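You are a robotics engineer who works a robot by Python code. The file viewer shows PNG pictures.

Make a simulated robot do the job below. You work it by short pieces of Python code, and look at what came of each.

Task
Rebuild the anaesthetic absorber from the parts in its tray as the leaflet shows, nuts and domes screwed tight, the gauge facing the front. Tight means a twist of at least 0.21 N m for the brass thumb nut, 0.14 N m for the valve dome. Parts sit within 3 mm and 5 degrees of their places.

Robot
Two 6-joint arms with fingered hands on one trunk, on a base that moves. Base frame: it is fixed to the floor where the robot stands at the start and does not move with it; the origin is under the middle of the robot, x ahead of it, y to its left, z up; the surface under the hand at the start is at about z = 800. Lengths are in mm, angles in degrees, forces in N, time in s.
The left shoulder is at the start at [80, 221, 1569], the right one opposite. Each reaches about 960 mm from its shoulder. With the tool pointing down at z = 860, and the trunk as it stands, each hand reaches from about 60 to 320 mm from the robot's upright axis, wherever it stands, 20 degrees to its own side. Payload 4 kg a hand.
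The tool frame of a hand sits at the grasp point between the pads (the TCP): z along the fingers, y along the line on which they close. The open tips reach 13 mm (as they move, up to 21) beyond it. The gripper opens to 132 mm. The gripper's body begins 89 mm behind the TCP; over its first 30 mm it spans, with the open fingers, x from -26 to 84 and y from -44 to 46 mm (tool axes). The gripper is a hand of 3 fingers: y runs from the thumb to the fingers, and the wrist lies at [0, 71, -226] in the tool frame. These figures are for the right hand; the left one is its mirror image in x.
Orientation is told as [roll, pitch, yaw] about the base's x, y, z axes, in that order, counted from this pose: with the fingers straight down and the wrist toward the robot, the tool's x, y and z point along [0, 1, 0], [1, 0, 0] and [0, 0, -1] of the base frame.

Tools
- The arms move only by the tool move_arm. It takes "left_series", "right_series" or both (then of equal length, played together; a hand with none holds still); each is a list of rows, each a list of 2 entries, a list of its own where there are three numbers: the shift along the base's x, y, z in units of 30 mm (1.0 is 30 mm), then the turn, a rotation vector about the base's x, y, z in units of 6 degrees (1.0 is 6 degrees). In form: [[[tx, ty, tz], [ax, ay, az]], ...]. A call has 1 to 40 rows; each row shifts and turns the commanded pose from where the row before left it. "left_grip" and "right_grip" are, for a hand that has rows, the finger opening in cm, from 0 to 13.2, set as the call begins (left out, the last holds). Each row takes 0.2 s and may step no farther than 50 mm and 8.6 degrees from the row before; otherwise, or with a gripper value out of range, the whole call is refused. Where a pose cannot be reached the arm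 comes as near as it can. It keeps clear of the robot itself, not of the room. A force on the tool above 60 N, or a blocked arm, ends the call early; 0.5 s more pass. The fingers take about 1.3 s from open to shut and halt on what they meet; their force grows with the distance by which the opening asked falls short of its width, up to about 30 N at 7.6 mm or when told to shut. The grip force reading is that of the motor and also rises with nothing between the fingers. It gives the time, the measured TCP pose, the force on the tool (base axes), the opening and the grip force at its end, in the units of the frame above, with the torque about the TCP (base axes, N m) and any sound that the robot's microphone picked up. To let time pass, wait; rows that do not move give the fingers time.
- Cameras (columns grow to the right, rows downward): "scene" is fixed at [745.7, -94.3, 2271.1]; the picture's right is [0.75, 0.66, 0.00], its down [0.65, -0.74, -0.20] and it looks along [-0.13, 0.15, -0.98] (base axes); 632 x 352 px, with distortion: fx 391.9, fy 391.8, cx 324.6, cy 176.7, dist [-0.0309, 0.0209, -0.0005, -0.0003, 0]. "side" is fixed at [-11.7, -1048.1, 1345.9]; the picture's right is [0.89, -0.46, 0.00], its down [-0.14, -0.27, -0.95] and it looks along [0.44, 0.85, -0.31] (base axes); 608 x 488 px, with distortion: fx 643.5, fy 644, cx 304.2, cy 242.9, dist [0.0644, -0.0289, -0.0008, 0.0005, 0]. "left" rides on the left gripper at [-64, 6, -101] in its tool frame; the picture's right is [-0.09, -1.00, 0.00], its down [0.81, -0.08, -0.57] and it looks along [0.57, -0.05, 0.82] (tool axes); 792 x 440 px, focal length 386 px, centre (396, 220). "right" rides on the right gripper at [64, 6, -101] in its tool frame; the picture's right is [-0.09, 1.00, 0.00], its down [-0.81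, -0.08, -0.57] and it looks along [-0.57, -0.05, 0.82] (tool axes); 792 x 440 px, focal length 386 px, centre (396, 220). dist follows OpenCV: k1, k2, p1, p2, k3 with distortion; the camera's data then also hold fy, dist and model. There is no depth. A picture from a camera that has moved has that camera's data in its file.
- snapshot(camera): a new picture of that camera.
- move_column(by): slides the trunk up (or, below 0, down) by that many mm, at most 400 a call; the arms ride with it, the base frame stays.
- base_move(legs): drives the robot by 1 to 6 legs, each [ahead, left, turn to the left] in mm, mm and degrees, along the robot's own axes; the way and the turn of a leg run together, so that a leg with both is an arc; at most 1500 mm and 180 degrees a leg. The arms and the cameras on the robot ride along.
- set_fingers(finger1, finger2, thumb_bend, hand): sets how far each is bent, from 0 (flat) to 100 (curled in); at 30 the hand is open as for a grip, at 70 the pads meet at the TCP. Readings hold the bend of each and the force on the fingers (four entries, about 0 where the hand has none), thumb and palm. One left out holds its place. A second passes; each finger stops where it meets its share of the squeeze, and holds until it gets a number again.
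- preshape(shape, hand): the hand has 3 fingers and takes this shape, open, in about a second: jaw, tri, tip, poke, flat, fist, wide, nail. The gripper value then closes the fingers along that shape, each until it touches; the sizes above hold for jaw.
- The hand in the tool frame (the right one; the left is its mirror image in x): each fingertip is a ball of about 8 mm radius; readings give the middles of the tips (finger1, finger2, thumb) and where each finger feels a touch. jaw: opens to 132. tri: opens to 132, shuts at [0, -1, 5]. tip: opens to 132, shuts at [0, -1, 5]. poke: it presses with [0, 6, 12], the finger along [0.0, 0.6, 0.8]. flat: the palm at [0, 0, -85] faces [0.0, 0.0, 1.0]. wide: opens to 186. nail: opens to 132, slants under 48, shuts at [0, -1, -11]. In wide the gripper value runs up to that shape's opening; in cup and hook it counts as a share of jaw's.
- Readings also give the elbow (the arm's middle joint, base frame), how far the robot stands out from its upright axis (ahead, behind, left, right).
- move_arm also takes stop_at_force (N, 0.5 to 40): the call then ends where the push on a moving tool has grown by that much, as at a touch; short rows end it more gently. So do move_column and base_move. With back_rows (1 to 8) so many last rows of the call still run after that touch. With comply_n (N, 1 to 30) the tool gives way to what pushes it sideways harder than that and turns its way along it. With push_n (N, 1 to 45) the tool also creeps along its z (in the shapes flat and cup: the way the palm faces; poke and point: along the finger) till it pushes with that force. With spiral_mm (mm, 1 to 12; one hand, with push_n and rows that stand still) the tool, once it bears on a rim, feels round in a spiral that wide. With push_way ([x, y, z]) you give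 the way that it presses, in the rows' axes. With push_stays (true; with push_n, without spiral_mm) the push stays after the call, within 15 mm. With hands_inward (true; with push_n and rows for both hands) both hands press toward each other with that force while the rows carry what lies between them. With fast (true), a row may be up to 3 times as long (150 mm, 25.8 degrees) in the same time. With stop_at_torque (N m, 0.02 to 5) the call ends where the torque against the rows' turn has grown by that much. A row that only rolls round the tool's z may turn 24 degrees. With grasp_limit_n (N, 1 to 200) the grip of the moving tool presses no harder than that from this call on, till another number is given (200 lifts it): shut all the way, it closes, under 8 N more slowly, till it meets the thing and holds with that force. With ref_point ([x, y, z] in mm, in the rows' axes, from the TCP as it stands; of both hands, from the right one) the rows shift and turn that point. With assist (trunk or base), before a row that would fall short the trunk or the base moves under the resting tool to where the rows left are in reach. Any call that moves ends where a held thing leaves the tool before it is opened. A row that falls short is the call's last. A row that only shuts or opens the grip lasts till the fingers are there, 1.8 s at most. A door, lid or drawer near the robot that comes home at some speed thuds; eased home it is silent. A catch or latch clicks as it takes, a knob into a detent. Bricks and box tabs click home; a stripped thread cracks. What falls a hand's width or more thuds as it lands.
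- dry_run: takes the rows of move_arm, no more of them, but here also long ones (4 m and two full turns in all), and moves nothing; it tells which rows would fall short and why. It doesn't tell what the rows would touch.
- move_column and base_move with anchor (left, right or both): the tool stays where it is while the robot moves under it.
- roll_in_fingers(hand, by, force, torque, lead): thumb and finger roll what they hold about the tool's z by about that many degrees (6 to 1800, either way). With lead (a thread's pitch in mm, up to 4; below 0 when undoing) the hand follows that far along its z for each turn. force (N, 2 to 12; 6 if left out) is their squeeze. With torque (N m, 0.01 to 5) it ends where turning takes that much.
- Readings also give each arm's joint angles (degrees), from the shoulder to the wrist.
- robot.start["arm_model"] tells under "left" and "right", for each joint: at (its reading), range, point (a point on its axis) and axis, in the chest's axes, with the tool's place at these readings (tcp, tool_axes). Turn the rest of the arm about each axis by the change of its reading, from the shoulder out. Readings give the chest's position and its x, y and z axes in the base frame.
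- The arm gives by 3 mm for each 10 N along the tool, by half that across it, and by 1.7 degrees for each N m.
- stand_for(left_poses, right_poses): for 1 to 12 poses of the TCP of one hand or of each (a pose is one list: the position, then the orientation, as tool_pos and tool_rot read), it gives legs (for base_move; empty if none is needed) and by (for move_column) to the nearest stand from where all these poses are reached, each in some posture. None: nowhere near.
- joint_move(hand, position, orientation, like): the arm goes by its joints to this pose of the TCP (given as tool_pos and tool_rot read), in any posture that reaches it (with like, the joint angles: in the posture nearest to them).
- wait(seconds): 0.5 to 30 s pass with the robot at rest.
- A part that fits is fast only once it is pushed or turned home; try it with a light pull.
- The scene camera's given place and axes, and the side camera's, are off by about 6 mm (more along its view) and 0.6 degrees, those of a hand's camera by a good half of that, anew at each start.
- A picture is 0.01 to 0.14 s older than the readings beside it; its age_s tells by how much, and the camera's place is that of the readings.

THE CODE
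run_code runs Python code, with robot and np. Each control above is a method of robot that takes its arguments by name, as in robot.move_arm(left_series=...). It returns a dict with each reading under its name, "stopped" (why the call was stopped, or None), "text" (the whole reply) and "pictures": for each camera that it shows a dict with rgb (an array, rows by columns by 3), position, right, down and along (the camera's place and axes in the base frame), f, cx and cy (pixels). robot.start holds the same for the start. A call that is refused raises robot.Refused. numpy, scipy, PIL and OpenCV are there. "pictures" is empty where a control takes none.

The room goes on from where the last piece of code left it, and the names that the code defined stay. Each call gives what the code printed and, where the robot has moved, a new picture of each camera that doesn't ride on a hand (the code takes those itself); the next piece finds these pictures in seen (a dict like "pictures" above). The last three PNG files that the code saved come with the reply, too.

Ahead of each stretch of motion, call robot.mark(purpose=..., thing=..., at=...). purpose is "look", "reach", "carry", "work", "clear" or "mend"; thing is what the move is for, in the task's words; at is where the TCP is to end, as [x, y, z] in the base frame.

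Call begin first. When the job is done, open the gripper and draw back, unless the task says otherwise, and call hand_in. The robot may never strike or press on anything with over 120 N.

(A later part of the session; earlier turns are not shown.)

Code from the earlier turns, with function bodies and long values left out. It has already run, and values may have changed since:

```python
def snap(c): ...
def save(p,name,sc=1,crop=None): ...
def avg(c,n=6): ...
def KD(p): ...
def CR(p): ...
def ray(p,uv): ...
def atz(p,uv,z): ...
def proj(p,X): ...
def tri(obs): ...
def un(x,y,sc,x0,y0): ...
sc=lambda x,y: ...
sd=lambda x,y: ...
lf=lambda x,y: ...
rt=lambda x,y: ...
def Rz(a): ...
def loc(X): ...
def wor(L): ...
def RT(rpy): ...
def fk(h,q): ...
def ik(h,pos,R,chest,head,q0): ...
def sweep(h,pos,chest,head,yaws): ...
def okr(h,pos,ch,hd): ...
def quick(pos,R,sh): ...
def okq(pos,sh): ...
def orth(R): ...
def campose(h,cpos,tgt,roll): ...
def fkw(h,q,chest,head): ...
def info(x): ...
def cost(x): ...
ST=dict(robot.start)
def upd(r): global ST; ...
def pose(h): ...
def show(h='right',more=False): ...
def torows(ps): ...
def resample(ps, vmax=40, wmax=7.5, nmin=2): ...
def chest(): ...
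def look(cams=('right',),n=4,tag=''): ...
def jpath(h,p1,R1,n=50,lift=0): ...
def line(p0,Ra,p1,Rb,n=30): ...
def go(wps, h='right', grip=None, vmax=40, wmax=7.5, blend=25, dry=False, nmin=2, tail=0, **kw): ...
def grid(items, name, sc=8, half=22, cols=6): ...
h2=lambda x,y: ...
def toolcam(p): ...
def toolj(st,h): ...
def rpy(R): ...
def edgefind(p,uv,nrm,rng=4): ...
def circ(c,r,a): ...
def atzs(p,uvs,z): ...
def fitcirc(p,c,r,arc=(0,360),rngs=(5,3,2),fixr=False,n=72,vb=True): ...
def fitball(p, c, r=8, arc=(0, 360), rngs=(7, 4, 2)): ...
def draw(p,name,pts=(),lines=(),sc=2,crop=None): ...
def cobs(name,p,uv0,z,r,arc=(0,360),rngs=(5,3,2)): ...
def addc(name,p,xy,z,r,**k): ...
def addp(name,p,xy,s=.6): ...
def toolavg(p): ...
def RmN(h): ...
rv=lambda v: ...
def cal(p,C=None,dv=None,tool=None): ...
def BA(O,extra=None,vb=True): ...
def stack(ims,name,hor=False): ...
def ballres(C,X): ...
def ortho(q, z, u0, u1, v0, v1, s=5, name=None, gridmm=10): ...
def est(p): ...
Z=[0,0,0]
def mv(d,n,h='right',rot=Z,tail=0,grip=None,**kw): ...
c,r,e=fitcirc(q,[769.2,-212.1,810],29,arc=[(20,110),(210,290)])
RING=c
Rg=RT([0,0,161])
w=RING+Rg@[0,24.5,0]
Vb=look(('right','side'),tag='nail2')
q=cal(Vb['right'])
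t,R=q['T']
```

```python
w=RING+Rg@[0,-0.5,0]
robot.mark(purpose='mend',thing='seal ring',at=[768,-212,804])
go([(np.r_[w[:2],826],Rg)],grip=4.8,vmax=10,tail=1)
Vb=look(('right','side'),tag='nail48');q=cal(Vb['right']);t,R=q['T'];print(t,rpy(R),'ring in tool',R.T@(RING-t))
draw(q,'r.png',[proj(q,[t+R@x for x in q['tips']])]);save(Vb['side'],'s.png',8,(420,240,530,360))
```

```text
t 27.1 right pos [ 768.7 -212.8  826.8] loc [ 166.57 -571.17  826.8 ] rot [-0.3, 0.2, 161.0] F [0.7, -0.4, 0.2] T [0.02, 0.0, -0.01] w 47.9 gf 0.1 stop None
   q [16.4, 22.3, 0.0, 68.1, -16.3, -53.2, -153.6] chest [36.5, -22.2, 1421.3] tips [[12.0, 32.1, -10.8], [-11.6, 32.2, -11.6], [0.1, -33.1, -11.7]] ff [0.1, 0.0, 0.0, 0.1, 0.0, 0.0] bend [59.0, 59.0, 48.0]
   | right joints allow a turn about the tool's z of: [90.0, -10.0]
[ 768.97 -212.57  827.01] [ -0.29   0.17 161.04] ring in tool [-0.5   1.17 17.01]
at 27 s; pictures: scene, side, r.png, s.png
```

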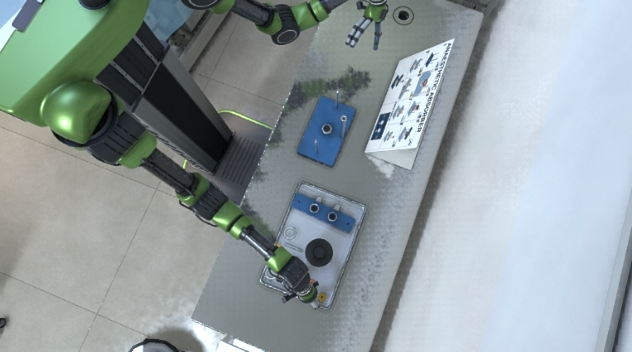

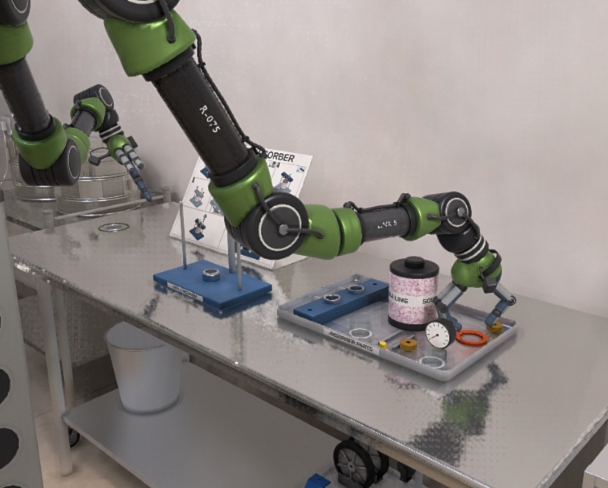

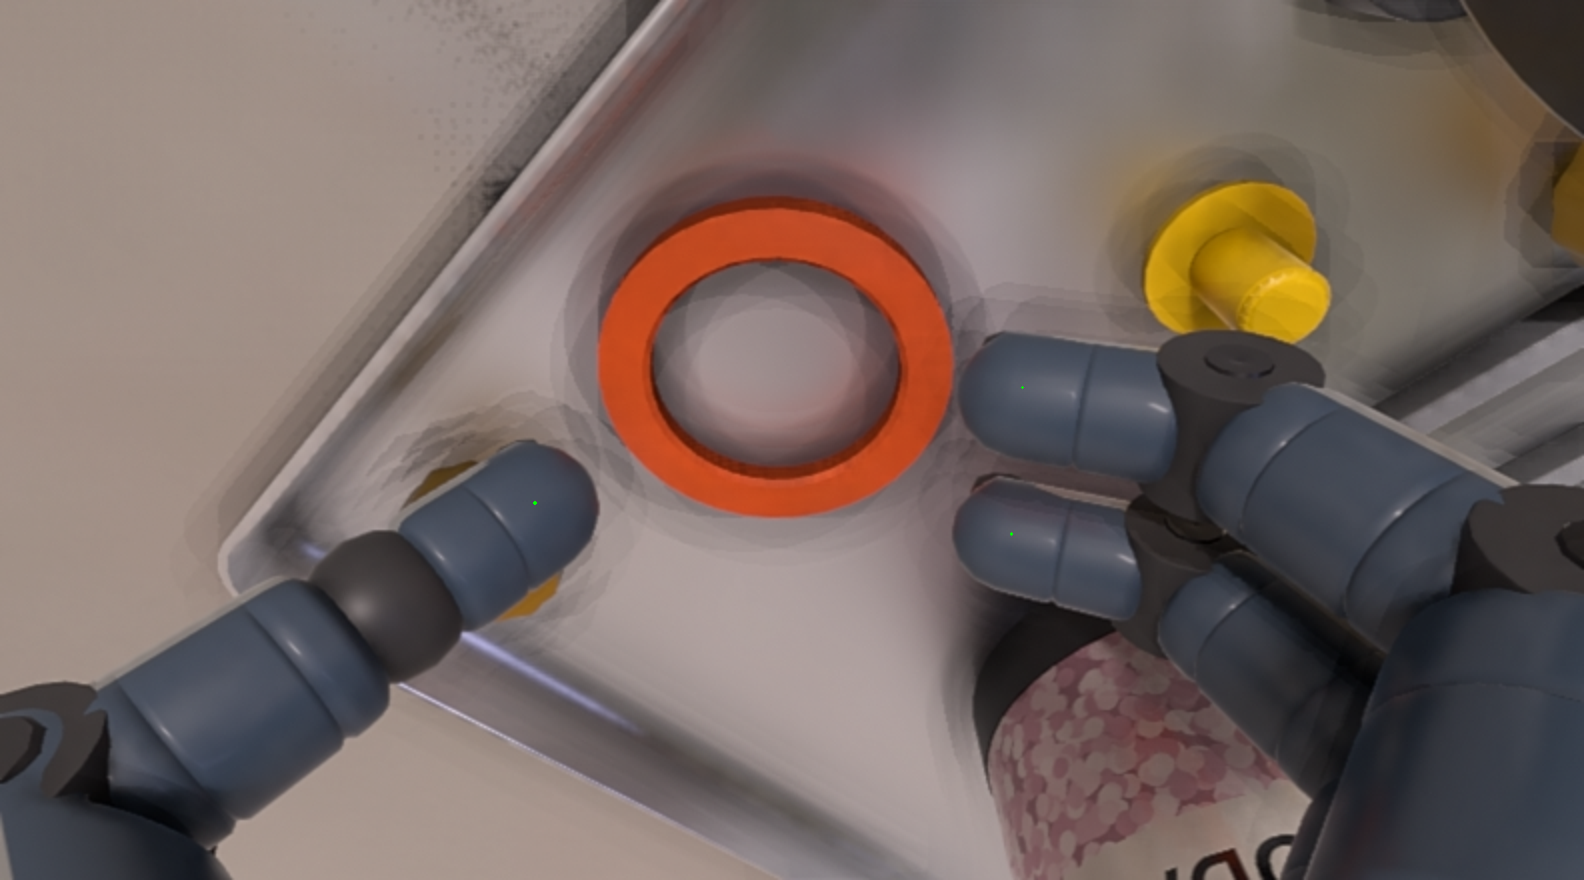

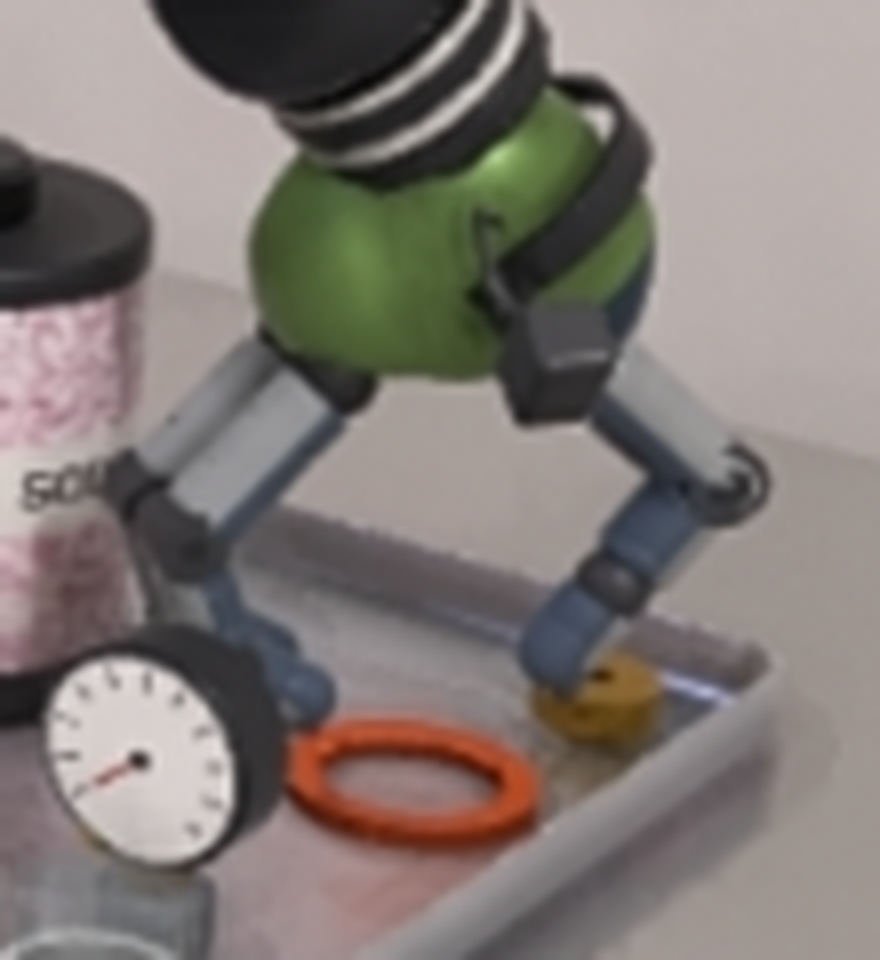

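```python
d=Rg@[-0.5,3.2,0]
rows=[[(np.r_[d[:2]/2,-6]/30).tolist(),Z]]*2+[[[0,0,-3/30],Z]]*5
upd(robot.move_arm(right_series=rows,stop_at_force=2.5));show()
Vb=look(('right',),tag='naildown');q=cal(Vb['right']);t,R=q['T'];print(t,rpy(R),'ring in tool',R.T@(RING-t))
draw(q,'r.png',[proj(q,[t+R@x for x in q['tips']])])
```

```text
t 29.2 right pos [ 765.7 -210.7  806.4] loc [ 164.39 -568.23  806.4 ] rot [-0.4, 0.3, 161.0] F [0.2, 0.1, 1.7] T [-0.03, -0.04, 0.0] w 47.9 gf 0.2 stop stopped in row 7 (right hand): the force on the tool changed by as much as was asked; the commanded pose now lies on the row's line, as far along as the tool got
   q [16.1, 22.4, 0.0, 64.6, -17.3, -49.9, -152.0] chest [36.3, -22.2, 1421.3] tips [[12.0, 32.1, -10.8], [-11.6, 32.2, -11.6], [0.1, -33.1, -11.7]] ff [0.0, 0.1, 0.0, 0.0, 1.3, 0.0] bend [59.0, 59.0, 48.0]
   | right joints allow a turn about the tool's z of: [80.0, -10.0]
   | stopped in row 7 (right hand): the force on the tool changed by as much as was asked; the commanded pose now lies on the row's line, as far along as the tool got
[ 765.25 -211.02  806.87] [ -0.34   0.29 161.01] ring in tool [-0.35 -2.92 -3.11]
at 29 s; pictures: scene, side, r.png
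```

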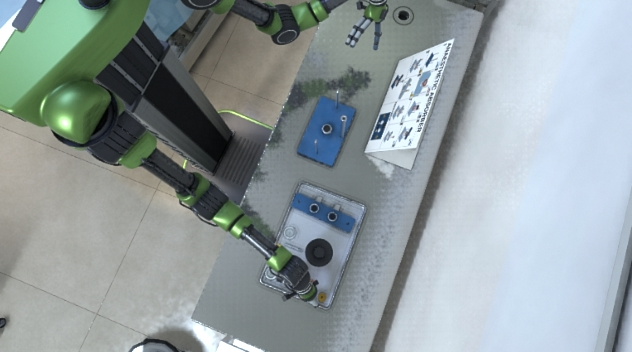

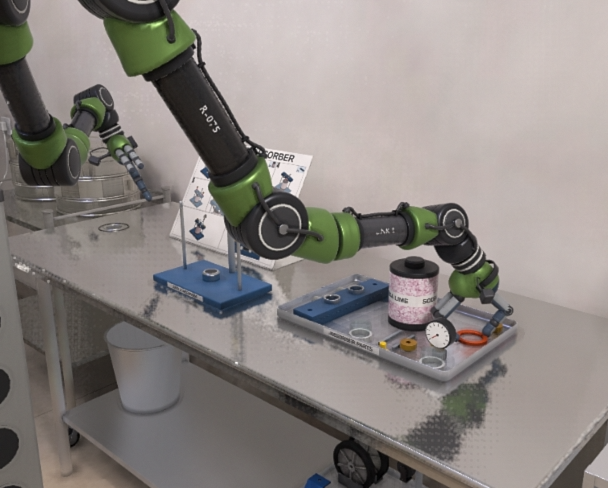

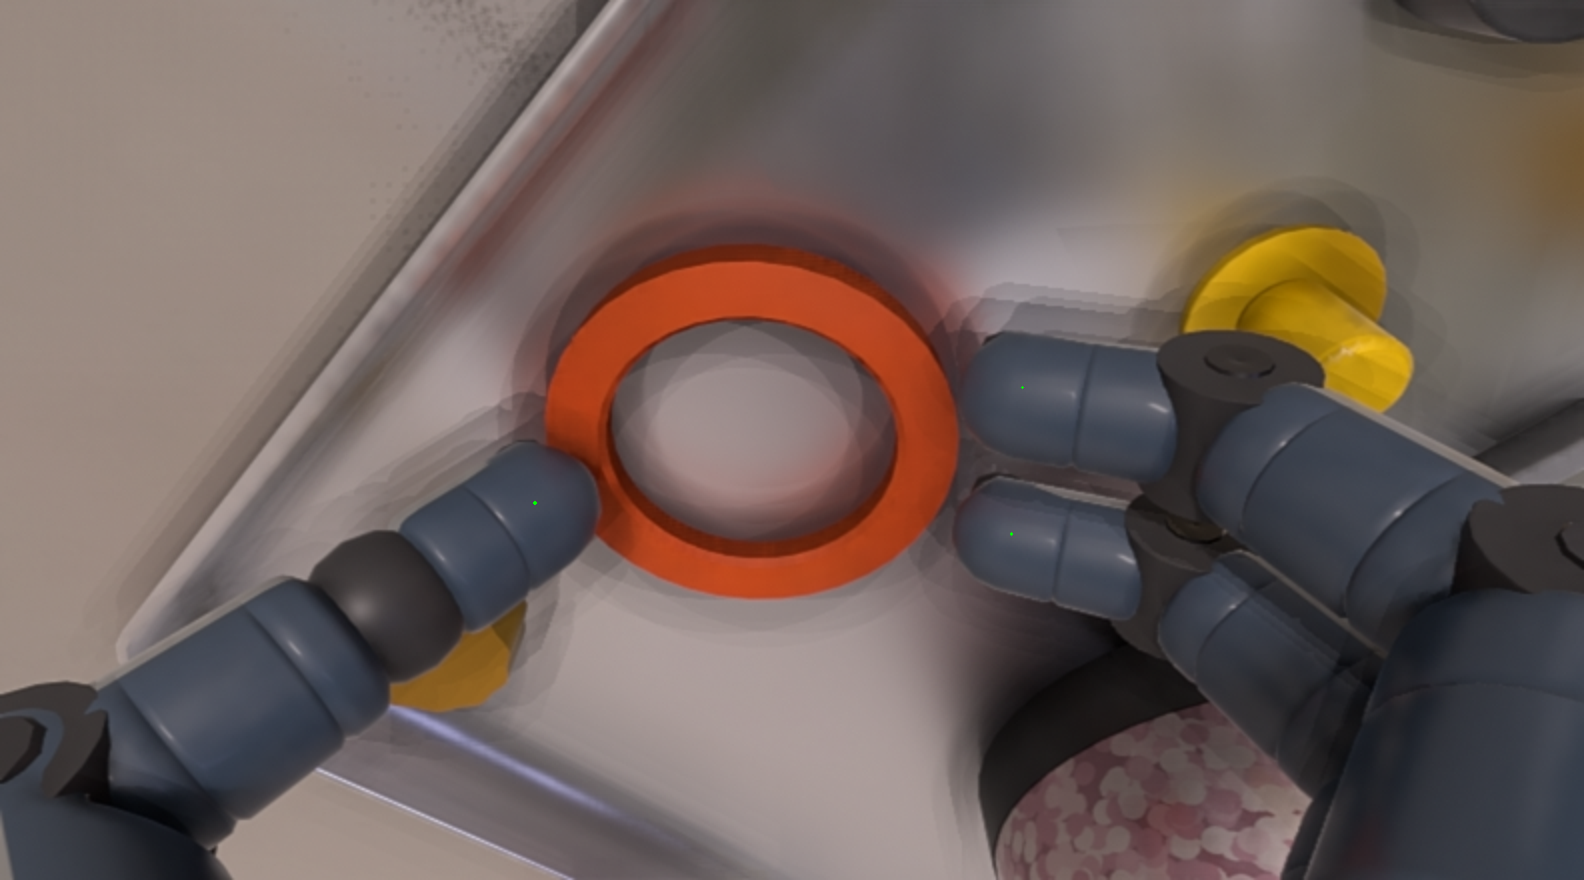

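```python
print(ST['text']);print([k for k in ST])
save(Vb['right'],'r.png',6,(220,130,560,300))
```

```text
t: 29.2
left_tool_pos: [353.5, 561.9, 998.5]
left_tool_rot: [32.0, -42.6, -115.3]
left_wrist_force: [1.1, 1.0, 0.5]
left_wrist_torque: [-0.01, -0.05, -0.02]
left_grip_width: 131.8
left_grasp_force: 0.1
left_shape: jaw
left_bend: [30.0, 30.0, 30.0]
left_finger forces: [0.0, 0.0, 0.0, 0.1, 0.1, 0.0]
left_fingertips: [[-11.2, 73.7, 5.3], [11.3, 73.7, 4.8], [0.0, -75.1, 3.5]]
left_joint angles: [45.2, 25.2, 0.0, 86.4, 25.2, -107.1, -148.9]
left_elbow: [129.0, 385.0, 1098.7]
right_tool_pos: [765.7, -210.7, 806.4]
right_tool_rot: [-0.4, 0.3, 161.0]
right_wrist_force: [0.2, 0.1, 1.7]
right_wrist_torque: [-0.03, -0.04, 0.0]
right_grip_width: 47.9
right_grasp_force: 0.2
right_shape: nail
right_bend: [59.0, 59.0, 48.0]
right_finger forces: [0.0, 0.1, 0.0, 0.0, 1.3, 0.0]
right_fingertips: [[12.0, 32.1, -10.8], [-11.6, 32.2, -11.6], [0.1, -33.1, -11.7]]
right_touch: [-, -, [0.4, -30.9, -3.7]]
right_joint angles: [16.1, 22.4, 0.0, 64.6, -17.3, -49.9, -152.0]
right_elbow: [355.3, -201.2, 1091.2]
right joints allow a turn about the tool's z of: [80.0, -10.0]
trunk travel left (down, up): [-674.0, 166.0]
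robot x, y, heading: [35.7, -23.2, 18.4]
stands out: [709.0, 290.0, 657.0, 479.0]
chest position: [36.3, -22.2, 1421.3]
chest axes: [[0.95, 0.3122, -0.0025], [-0.3122, 0.95, -0.0006], [0.0022, 0.0013, 1.0]]
stopped in row 7 (right hand): the force on the tool changed by as much as was asked; the commanded pose now lies on the row's line, as far along as the tool got
['stopped', 'text', 't', 'left_tool_pos', 'left_tool_rot', 'left_wrist_force', 'left_wrist_torque', 'left_grip_width', 'left_grasp_force', 'left_shape', 'left_bend', 'left_finger forces', 'left_fingertips', 'left_joint angles', 'left_elbow', 'right_tool_pos', 'right_tool_rot', 'right_wrist_force', 'right_wrist_torque', 'right_grip_width', 'right_grasp_force', 'right_shape', 'right_bend', 'right_finger forces', 'right_fingertips', 'right_joint angles', 'right_elbow', 'trunk travel left (down, up)', 'robot x, y, heading', 'stands out', 'chest position', 'chest axes', 'pictures', 'arm_model', "left joints allow a turn about the tool's z of", "right joints allow a turn about the tool's z of", 'stopped in row 7 (right hand)', 'left_mean force', 'right_mean force', 'right_touch', 'stopped in row 3 (right hand)']
at 29 s; pictures: none, as the robot has not moved
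```

```python
_show=show
def show(h='right',more=False):
    p,R=pose(h)
    print('t',ST['t'],h,'pos',p,'loc',loc(p),'rot',ST[h+'_tool_rot'],'F',ST[h+'_wrist_force'],'T',ST[h+'_wrist_torque'],'w',ST[h+'_grip_width'],'gf',ST[h+'_grasp_force'])
    print('   q',ST[h+'_joint angles'],'chz',ST['chest position'][2],'tips',ST[h+'_fingertips'],'ff',ST[h+'_finger forces'],'bend',ST[h+'_bend'])
    for l in ST['text'].split('\n'):
        if more or l.startswith((h+'_touch',h+'_mean')) or not l.startswith(('left_','right_','t:','trunk','robot x','stands','chest')): print('   |',l)
d=Rg@[0,-3.2,0]
rows=[[[0,0,1.5/30],Z],[(np.r_[d[:2],0]/30).tolist(),Z],[Z,Z]]
upd(robot.move_arm(right_series=rows,right_grip=5.15));show()
mv([0,0,-9],4,stop_at_force=3)
Vb=look(('right',),tag='naildown2');q=cal(Vb['right']);t,R=q['T'];print(t,rpy(R),'ring in tool',R.T@(RING-t))
save(Vb['right'],'r.png',4,(220,100,560,320))
```

```text
t 30.6 right pos [ 767.2 -212.6  807.5] loc [ 165.21 -570.5   807.5 ] rot [-0.4, 0.2, 161.0] F [-0.4, -0.7, 0.7] T [0.01, 0.01, -0.03] w 52.2 gf 0.0
   q [16.3, 22.7, 0.0, 64.4, -17.1, -50.0, -152.4] chz 1421.3 tips [[11.0, 33.8, -7.4], [-12.4, 33.4, -7.8], [0.1, -35.6, -9.3]] ff [0.1, 0.0, 0.0, 0.0, 0.1, 0.0] bend [57.0, 57.0, 48.0]
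   | right joints allow a turn about the tool's z of: [80.0, -10.0]
t 31.9 right pos [ 768.3 -213.   805.6] loc [ 166.13 -571.23  805.6 ] rot [-0.3, 0.2, 161.0] F [0.3, 0.0, 1.9] T [-0.03, 0.01, 0.0] w 51.2 gf 0.0
   q [16.3, 22.9, 0.0, 63.5, -17.3, -49.4, -152.1] chz 1421.3 tips [[11.0, 33.8, -7.4], [-12.4, 33.4, -7.8], [0.0, -35.0, -9.7]] ff [0.1, 0.3, 0.0, 0.1, 0.5, 0.1] bend [57.0, 57.0, 48.0]
   | right_touch: [-, [-9.8, 28.3, -4.4], [2.0, -30.9, -2.4]]
   | right joints allow a turn about the tool's z of: [80.0, -10.0]
   | stopped in row 4 (right hand): the force on the tool changed by as much as was asked; the commanded pose now lies on the row's line, as far along as the tool got
[ 768.13 -212.55  805.91] [ -0.29   0.18 161.08] ring in tool [-0.86  0.31 -4.08]
at 32 s; pictures: scene, side, r.png
```

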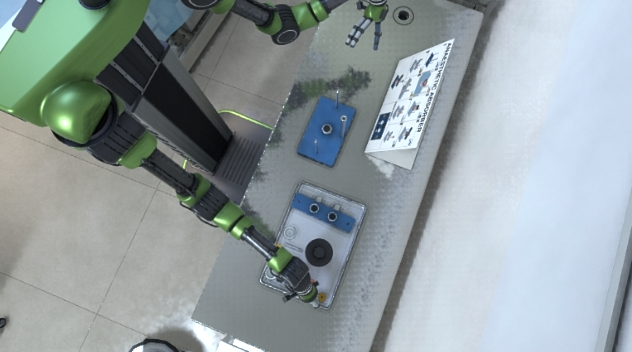

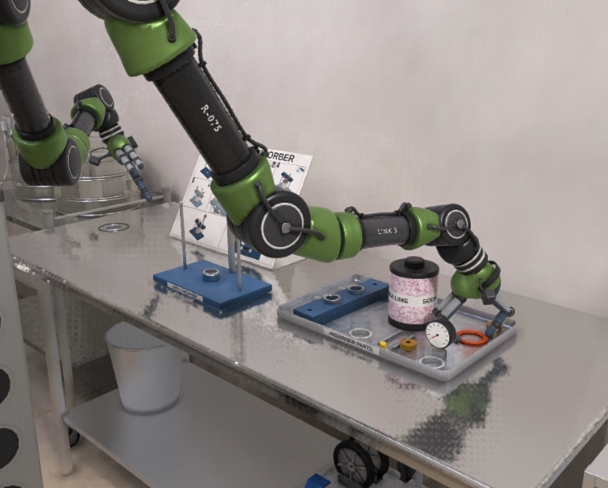

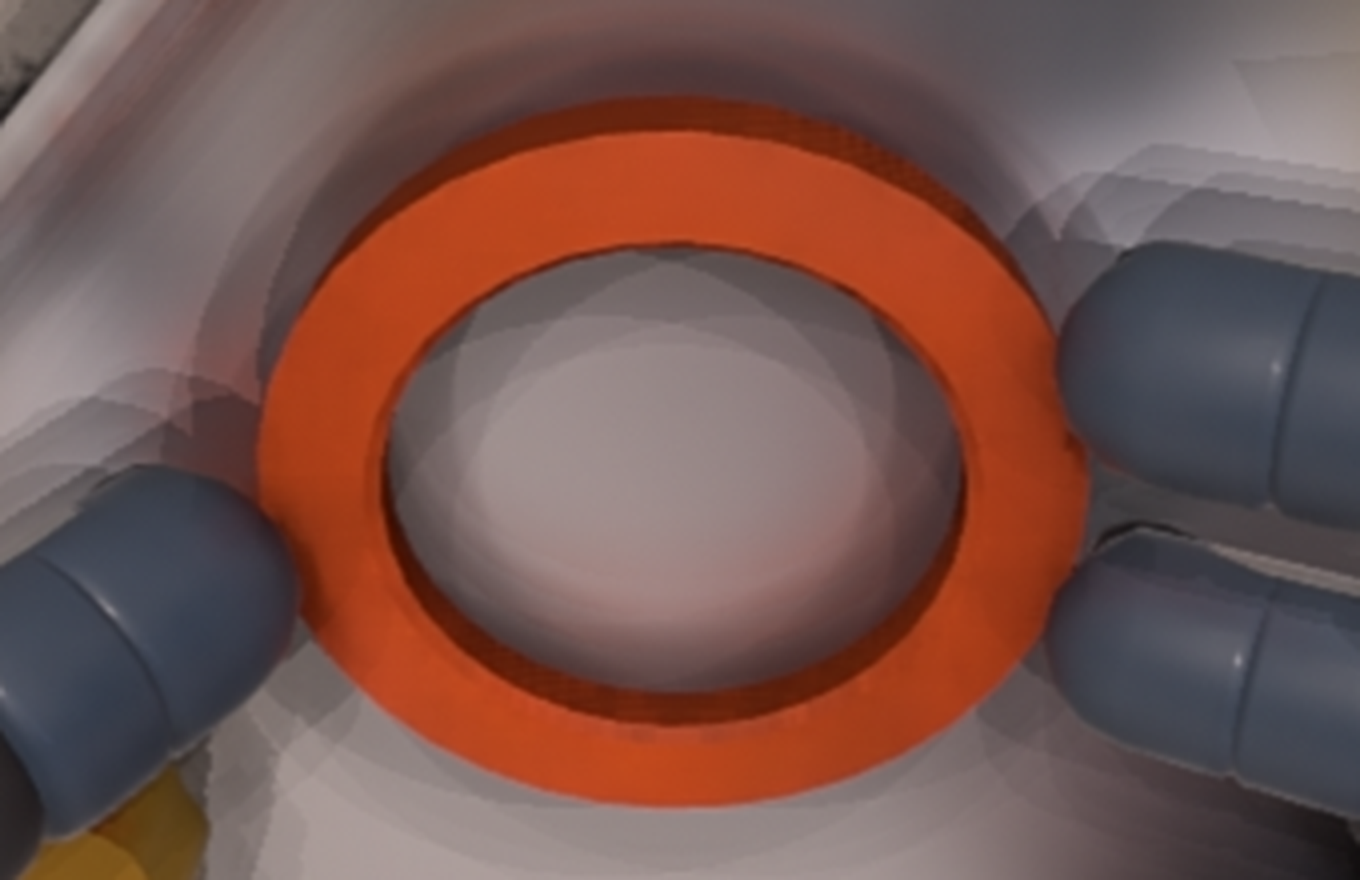

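```python
robot.mark(purpose='mend',thing='seal ring',at=[768,-212,817])
mv([0,0,42],3)
upd(robot.preshape(shape='jaw',hand='right'))
w=RING+Rg@[0,-1.0,0]
go([(np.r_[w[:2],846],Rg),(np.r_[w[:2],843],Rg)],grip=6.1,nmin=3,blend=0)
Vb=look(('right',),tag='jaw2');q=cal(Vb['right']);t,R=q['T'];print(t,rpy(R))
c,r,e=fitcirc(q,RING,29,arc=[(20,110),(210,290)]);RING=c;print('ring in tool',R.T@(c-t))
draw(q,'r.png',[e])
```

```text
t 33.0 right pos [ 768.4 -209.9  847.4] loc [ 167.21 -568.33  847.4 ] rot [-0.4, 0.2, 161.0] F [-0.3, -0.6, -0.2] T [0.01, 0.01, -0.01] w 51.7 gf 0.0
   q [16.2, 22.1, 0.0, 71.8, -15.7, -56.6, -154.6] chz 1421.3 tips [[11.0, 33.8, -7.4], [-12.4, 33.4, -7.8], [0.0, -35.0, -9.7]] ff [0.0, 0.0, 0.0, 0.0, 0.0, 0.0] bend [57.0, 57.0, 48.0]
   | right joints allow a turn about the tool's z of: [100.0, -10.0]
t 35.2 right pos [ 768.3 -212.7  842.5] loc [ 166.23 -570.95  842.5 ] rot [0.2, -0.2, 161.1] F [-0.1, 0.6, 0.0] T [-0.01, -0.02, -0.03] w 66.0 gf 4.0
   q [16.2, 22.5, 0.0, 70.5, -16.2, -56.1, -154.5] chz 1421.3 tips [[12.0, 39.9, 5.3], [-11.6, 41.1, 4.5], [-0.2, -41.9, 2.9]] ff [0.0, 0.0, 0.1, 0.0, 0.0, 0.0] bend [51.0, 50.0, 50.0]
   | right joints allow a turn about the tool's z of: [100.0, -10.0]
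[ 768.16 -212.41  843.06] [  0.27  -0.13 161.09]
  circ c [ 768.44 -210.99  810.  ] loc [ 166.9  -569.38  810.  ] r 29.31 n 34 mad 0.06
ring in tool [-1.59  0.12 33.05]
at 35 s; pictures: scene, side, r.png
```

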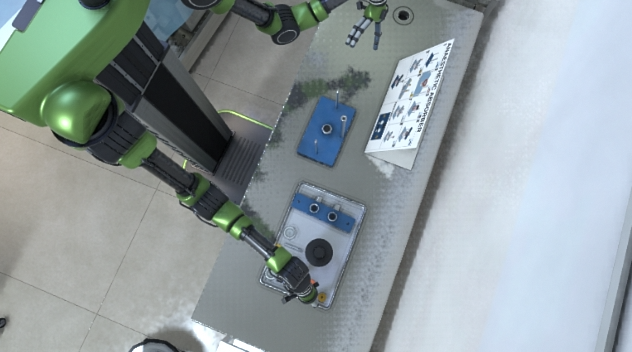

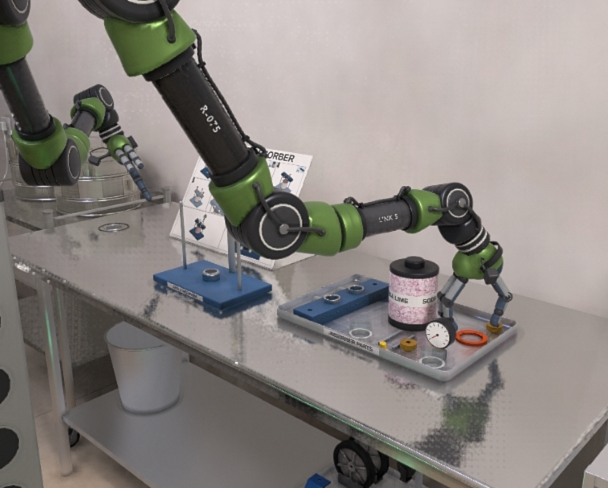

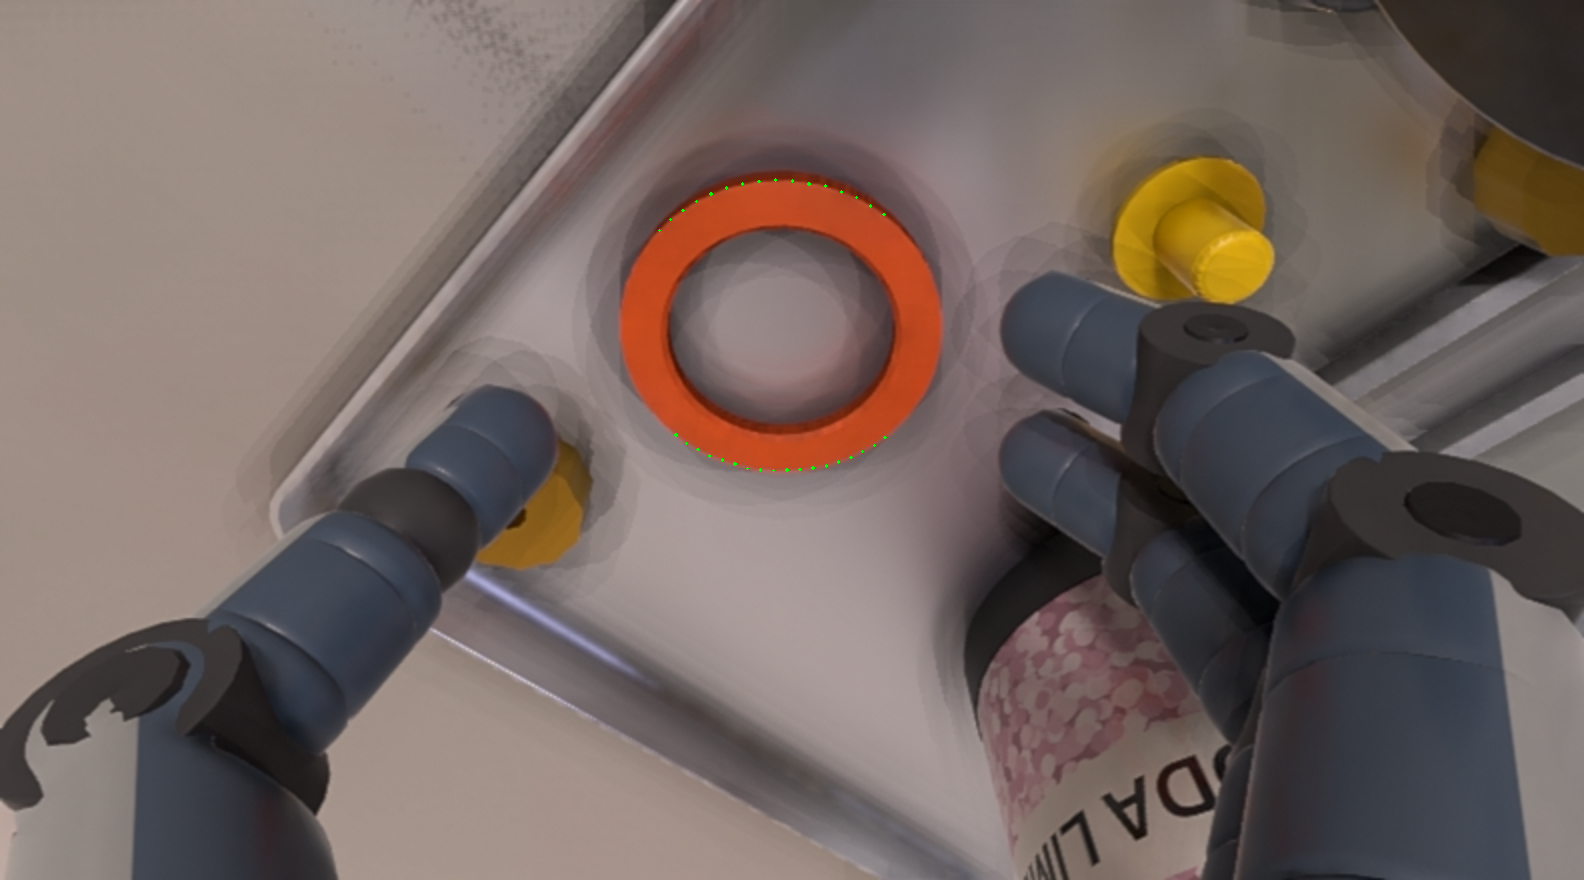

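```python
d=Rg@[-1.2,-0.8,0]
rows=[[(np.r_[d[:2]/2,-10]/30).tolist(),Z]]*2+[[[0,0,-2/30],Z]]*5
upd(robot.move_arm(right_series=rows,stop_at_force=5));show()
mv(Z,3,push_n=6)
Vb=look(('right',),tag='jaw2down');q=cal(Vb['right']);t,R=q['T'];print(t,rpy(R))
c,r,e=fitcirc(q,RING,29,arc=[(20,110),(210,290)]);print('ring in tool',R.T@(c-t))
save(Vb['right'],'r.png',4,(220,100,560,320))
```

```text
t 37.4 right pos [ 771.  -211.7  818.2] loc [ 169.1  -570.86  818.2 ] rot [0.1, -0.2, 161.1] F [-0.1, 0.0, 1.1] T [0.01, 0.07, 0.03] w 61.0 gf 0.0
   q [16.1, 23.4, 0.0, 65.2, -17.1, -51.9, -152.9] chz 1421.3 tips [[11.5, 39.2, 5.4], [-11.8, 38.8, 4.5], [0.0, -40.3, 4.2]] ff [0.9, 0.4, 0.0, 0.0, 0.6, 0.0] bend [51.0, 51.0, 51.0]
   | right_touch: [[10.1, 40.1, 14.5], [-14.0, 39.6, 15.2], [-3.4, -43.1, 13.3]]
   | right joints allow a turn about the tool's z of: [80.0, -10.0]
   | stopped in row 7 (right hand): the force on the tool changed by as much as was asked; the commanded pose now lies on the row's line, as far along as the tool got
t 38.3 right pos [ 770.8 -211.2  817.4] loc [ 169.07 -570.32  817.4 ] rot [0.1, -0.2, 161.1] F [0.9, -0.5, 5.3] T [0.04, 0.05, -0.02] w 60.5 gf 0.0
   q [16.1, 23.2, 0.0, 65.3, -17.1, -51.9, -152.8] chz 1421.4 tips [[12.3, 37.9, 4.3], [-12.7, 37.5, 5.2], [0.0, -40.3, 4.2]] ff [1.6, 1.7, 0.0, 0.1, 1.7, 0.0] bend [52.0, 52.0, 51.0]
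   | right_mean force: [0.43, -0.4, 3.81]
   | right_touch: [[10.0, 38.9, 14.3], [-12.7, 39.9, 14.0], [-2.2, -44.3, 13.8]]
   | right joints allow a turn about the tool's z of: [80.0, -10.0]
[ 769.99 -211.35  818.22] [  0.16  -0.21 161.12]
  circ c [ 768.68 -211.79  810.  ] loc [ 166.88 -570.21  810.  ] r 29.05 n 34 mad 0.03
ring in tool [0.81 1.06 8.23]
at 38 s; pictures: scene, side, r.png
```

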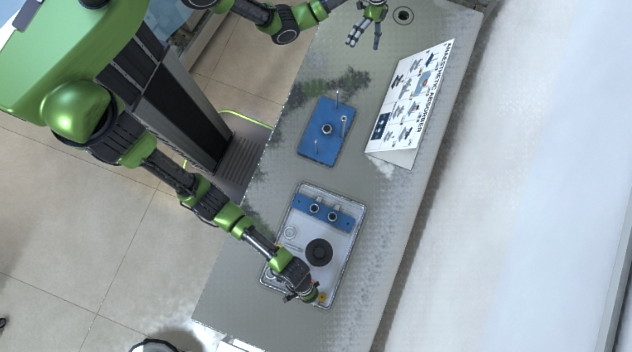

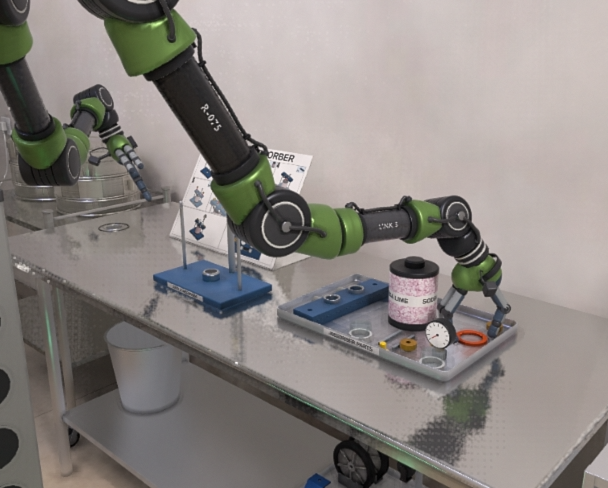

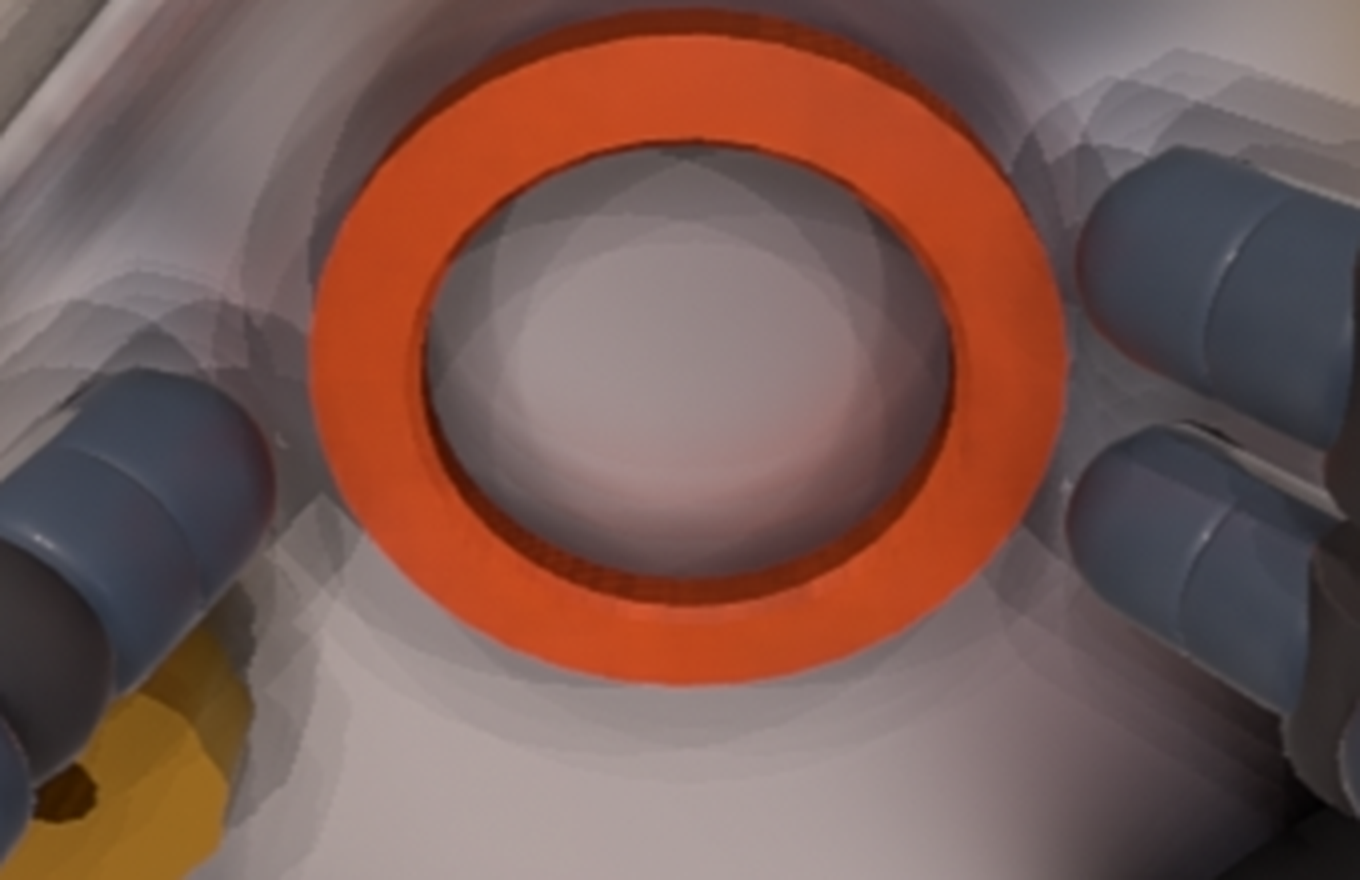

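```python
mv(Z,6,grip=4.8,grasp_limit_n=3,push_n=5)
Vb=look(('right',),tag='jaw2closed');q=cal(Vb['right']);t,R=q['T'];print(t,rpy(R))
c,r,e=fitcirc(q,RING,29,arc=[(20,110),(210,290)]);print('ring in tool',R.T@(c-t))
save(Vb['right'],'r.png',4,(220,100,560,320))
```

```text
t 39.7 right pos [ 770.7 -211.   817.5] loc [ 169.04 -570.1   817.5 ] rot [0.3, 0.1, 160.9] F [0.8, -0.8, 4.6] T [0.02, 0.07, -0.01] w 49.8 gf 3.3
   q [16.1, 23.1, 0.0, 65.4, -17.2, -51.8, -152.8] chz 1421.4 tips [[11.9, 32.9, 4.9], [-12.1, 33.8, 4.7], [-0.2, -34.2, 3.2]] ff [1.5, 4.1, 0.0, 0.0, 3.5, 0.0] bend [55.0, 55.0, 55.0]
   | right_mean force: [-0.28, 0.13, 5.34]
   | right_touch: [[9.5, 27.4, 7.6], [-11.4, 31.9, 13.1], [-0.4, -29.5, 10.3]]
   | right joints allow a turn about the tool's z of: [80.0, -10.0]
[ 770.16 -211.27  818.26] [  0.23   0.11 160.99]
  circ c [ 769.63 -212.08  810.  ] loc [ 167.68 -570.78  810.  ] r 28.98 n 34 mad 0.07
ring in tool [0.9  0.25 8.26]
at 40 s; pictures: scene, side, r.png
```

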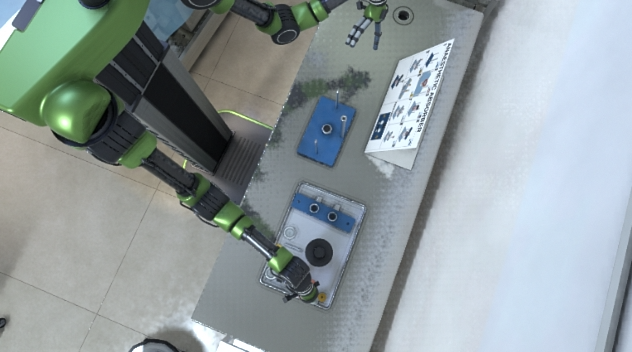

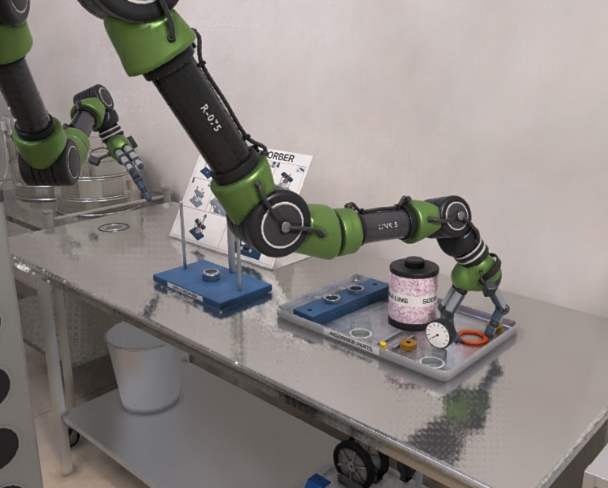

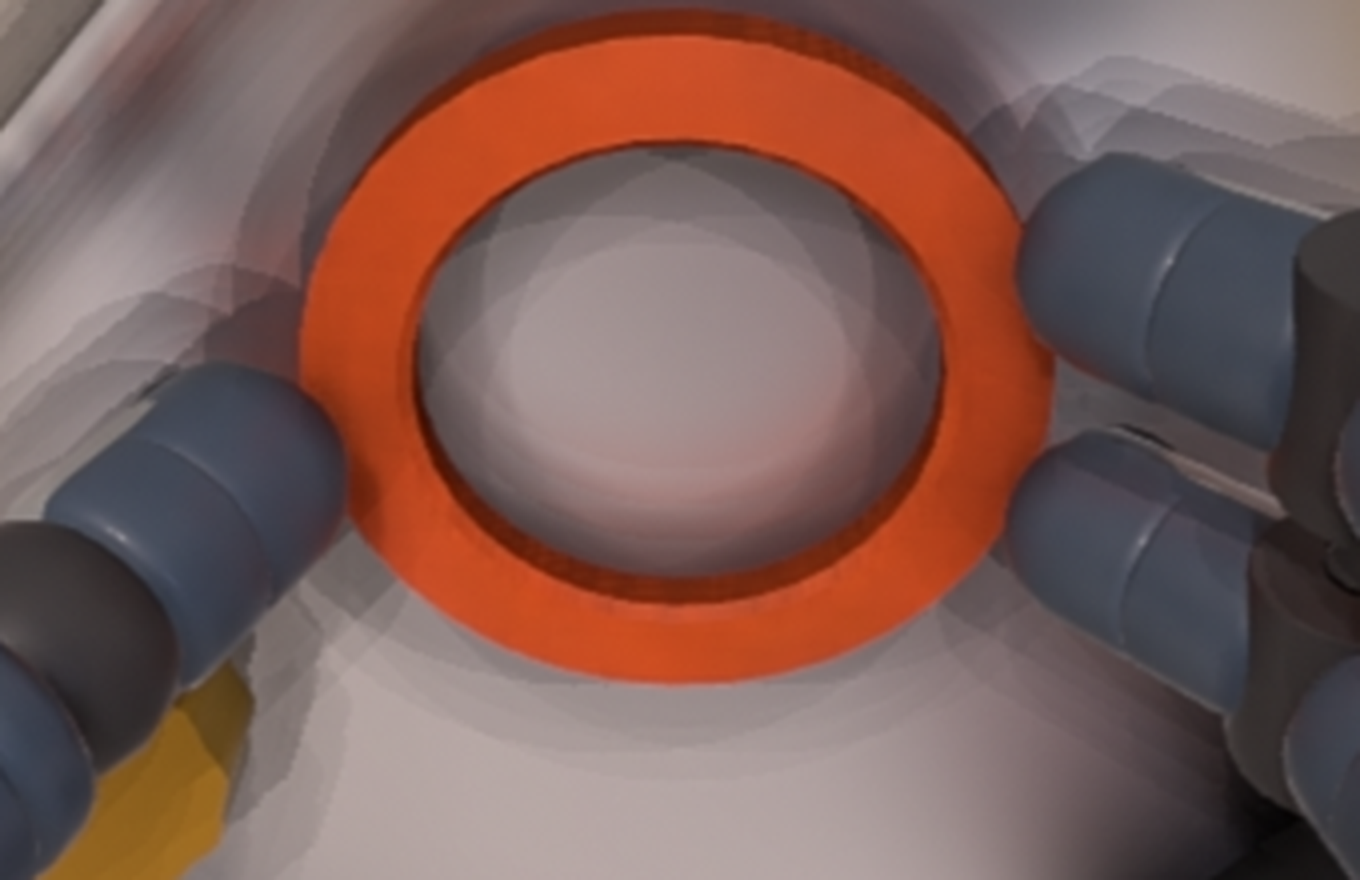

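```python
robot.mark(purpose='carry',thing='seal ring',at=[427,277,832])
rows=[[[0,0,k/30],Z] for k in (2,3,4,5)]
upd(robot.move_arm(right_series=rows));show()
Vb=look(('right','side'),tag='ringheld');q=cal(Vb['right']);t,R=q['T'];print(t,rpy(R))
save(Vb['right'],'r.png',4,(220,70,560,320));save(Vb['side'],'s.png',8,(420,260,530,370))
```

```text
t 41.1 right pos [ 768.5 -211.3  825.9] loc [ 166.86 -569.68  825.9 ] rot [0.2, -0.2, 161.0] F [-0.4, 0.2, 0.1] T [0.02, 0.04, 0.0] w 47.5 gf 0.0
   q [16.1, 22.8, 0.0, 67.3, -16.8, -53.3, -153.4] chz 1421.3 tips [[12.0, 32.3, 4.8], [-12.7, 31.8, 4.8], [0.3, -33.1, 4.3]] ff [0.0, 0.0, 0.0, 0.1, 0.0, 0.1] bend [55.0, 56.0, 56.0]
   | right joints allow a turn about the tool's z of: [90.0, -10.0]
   | stopped in row 4 (right hand): the held thing left the tool; the commanded pose is now the measured one
[ 768.06 -211.7   826.44] [  0.19  -0.2  161.02]
at 41 s; pictures: scene, side, r.png, s.png
```

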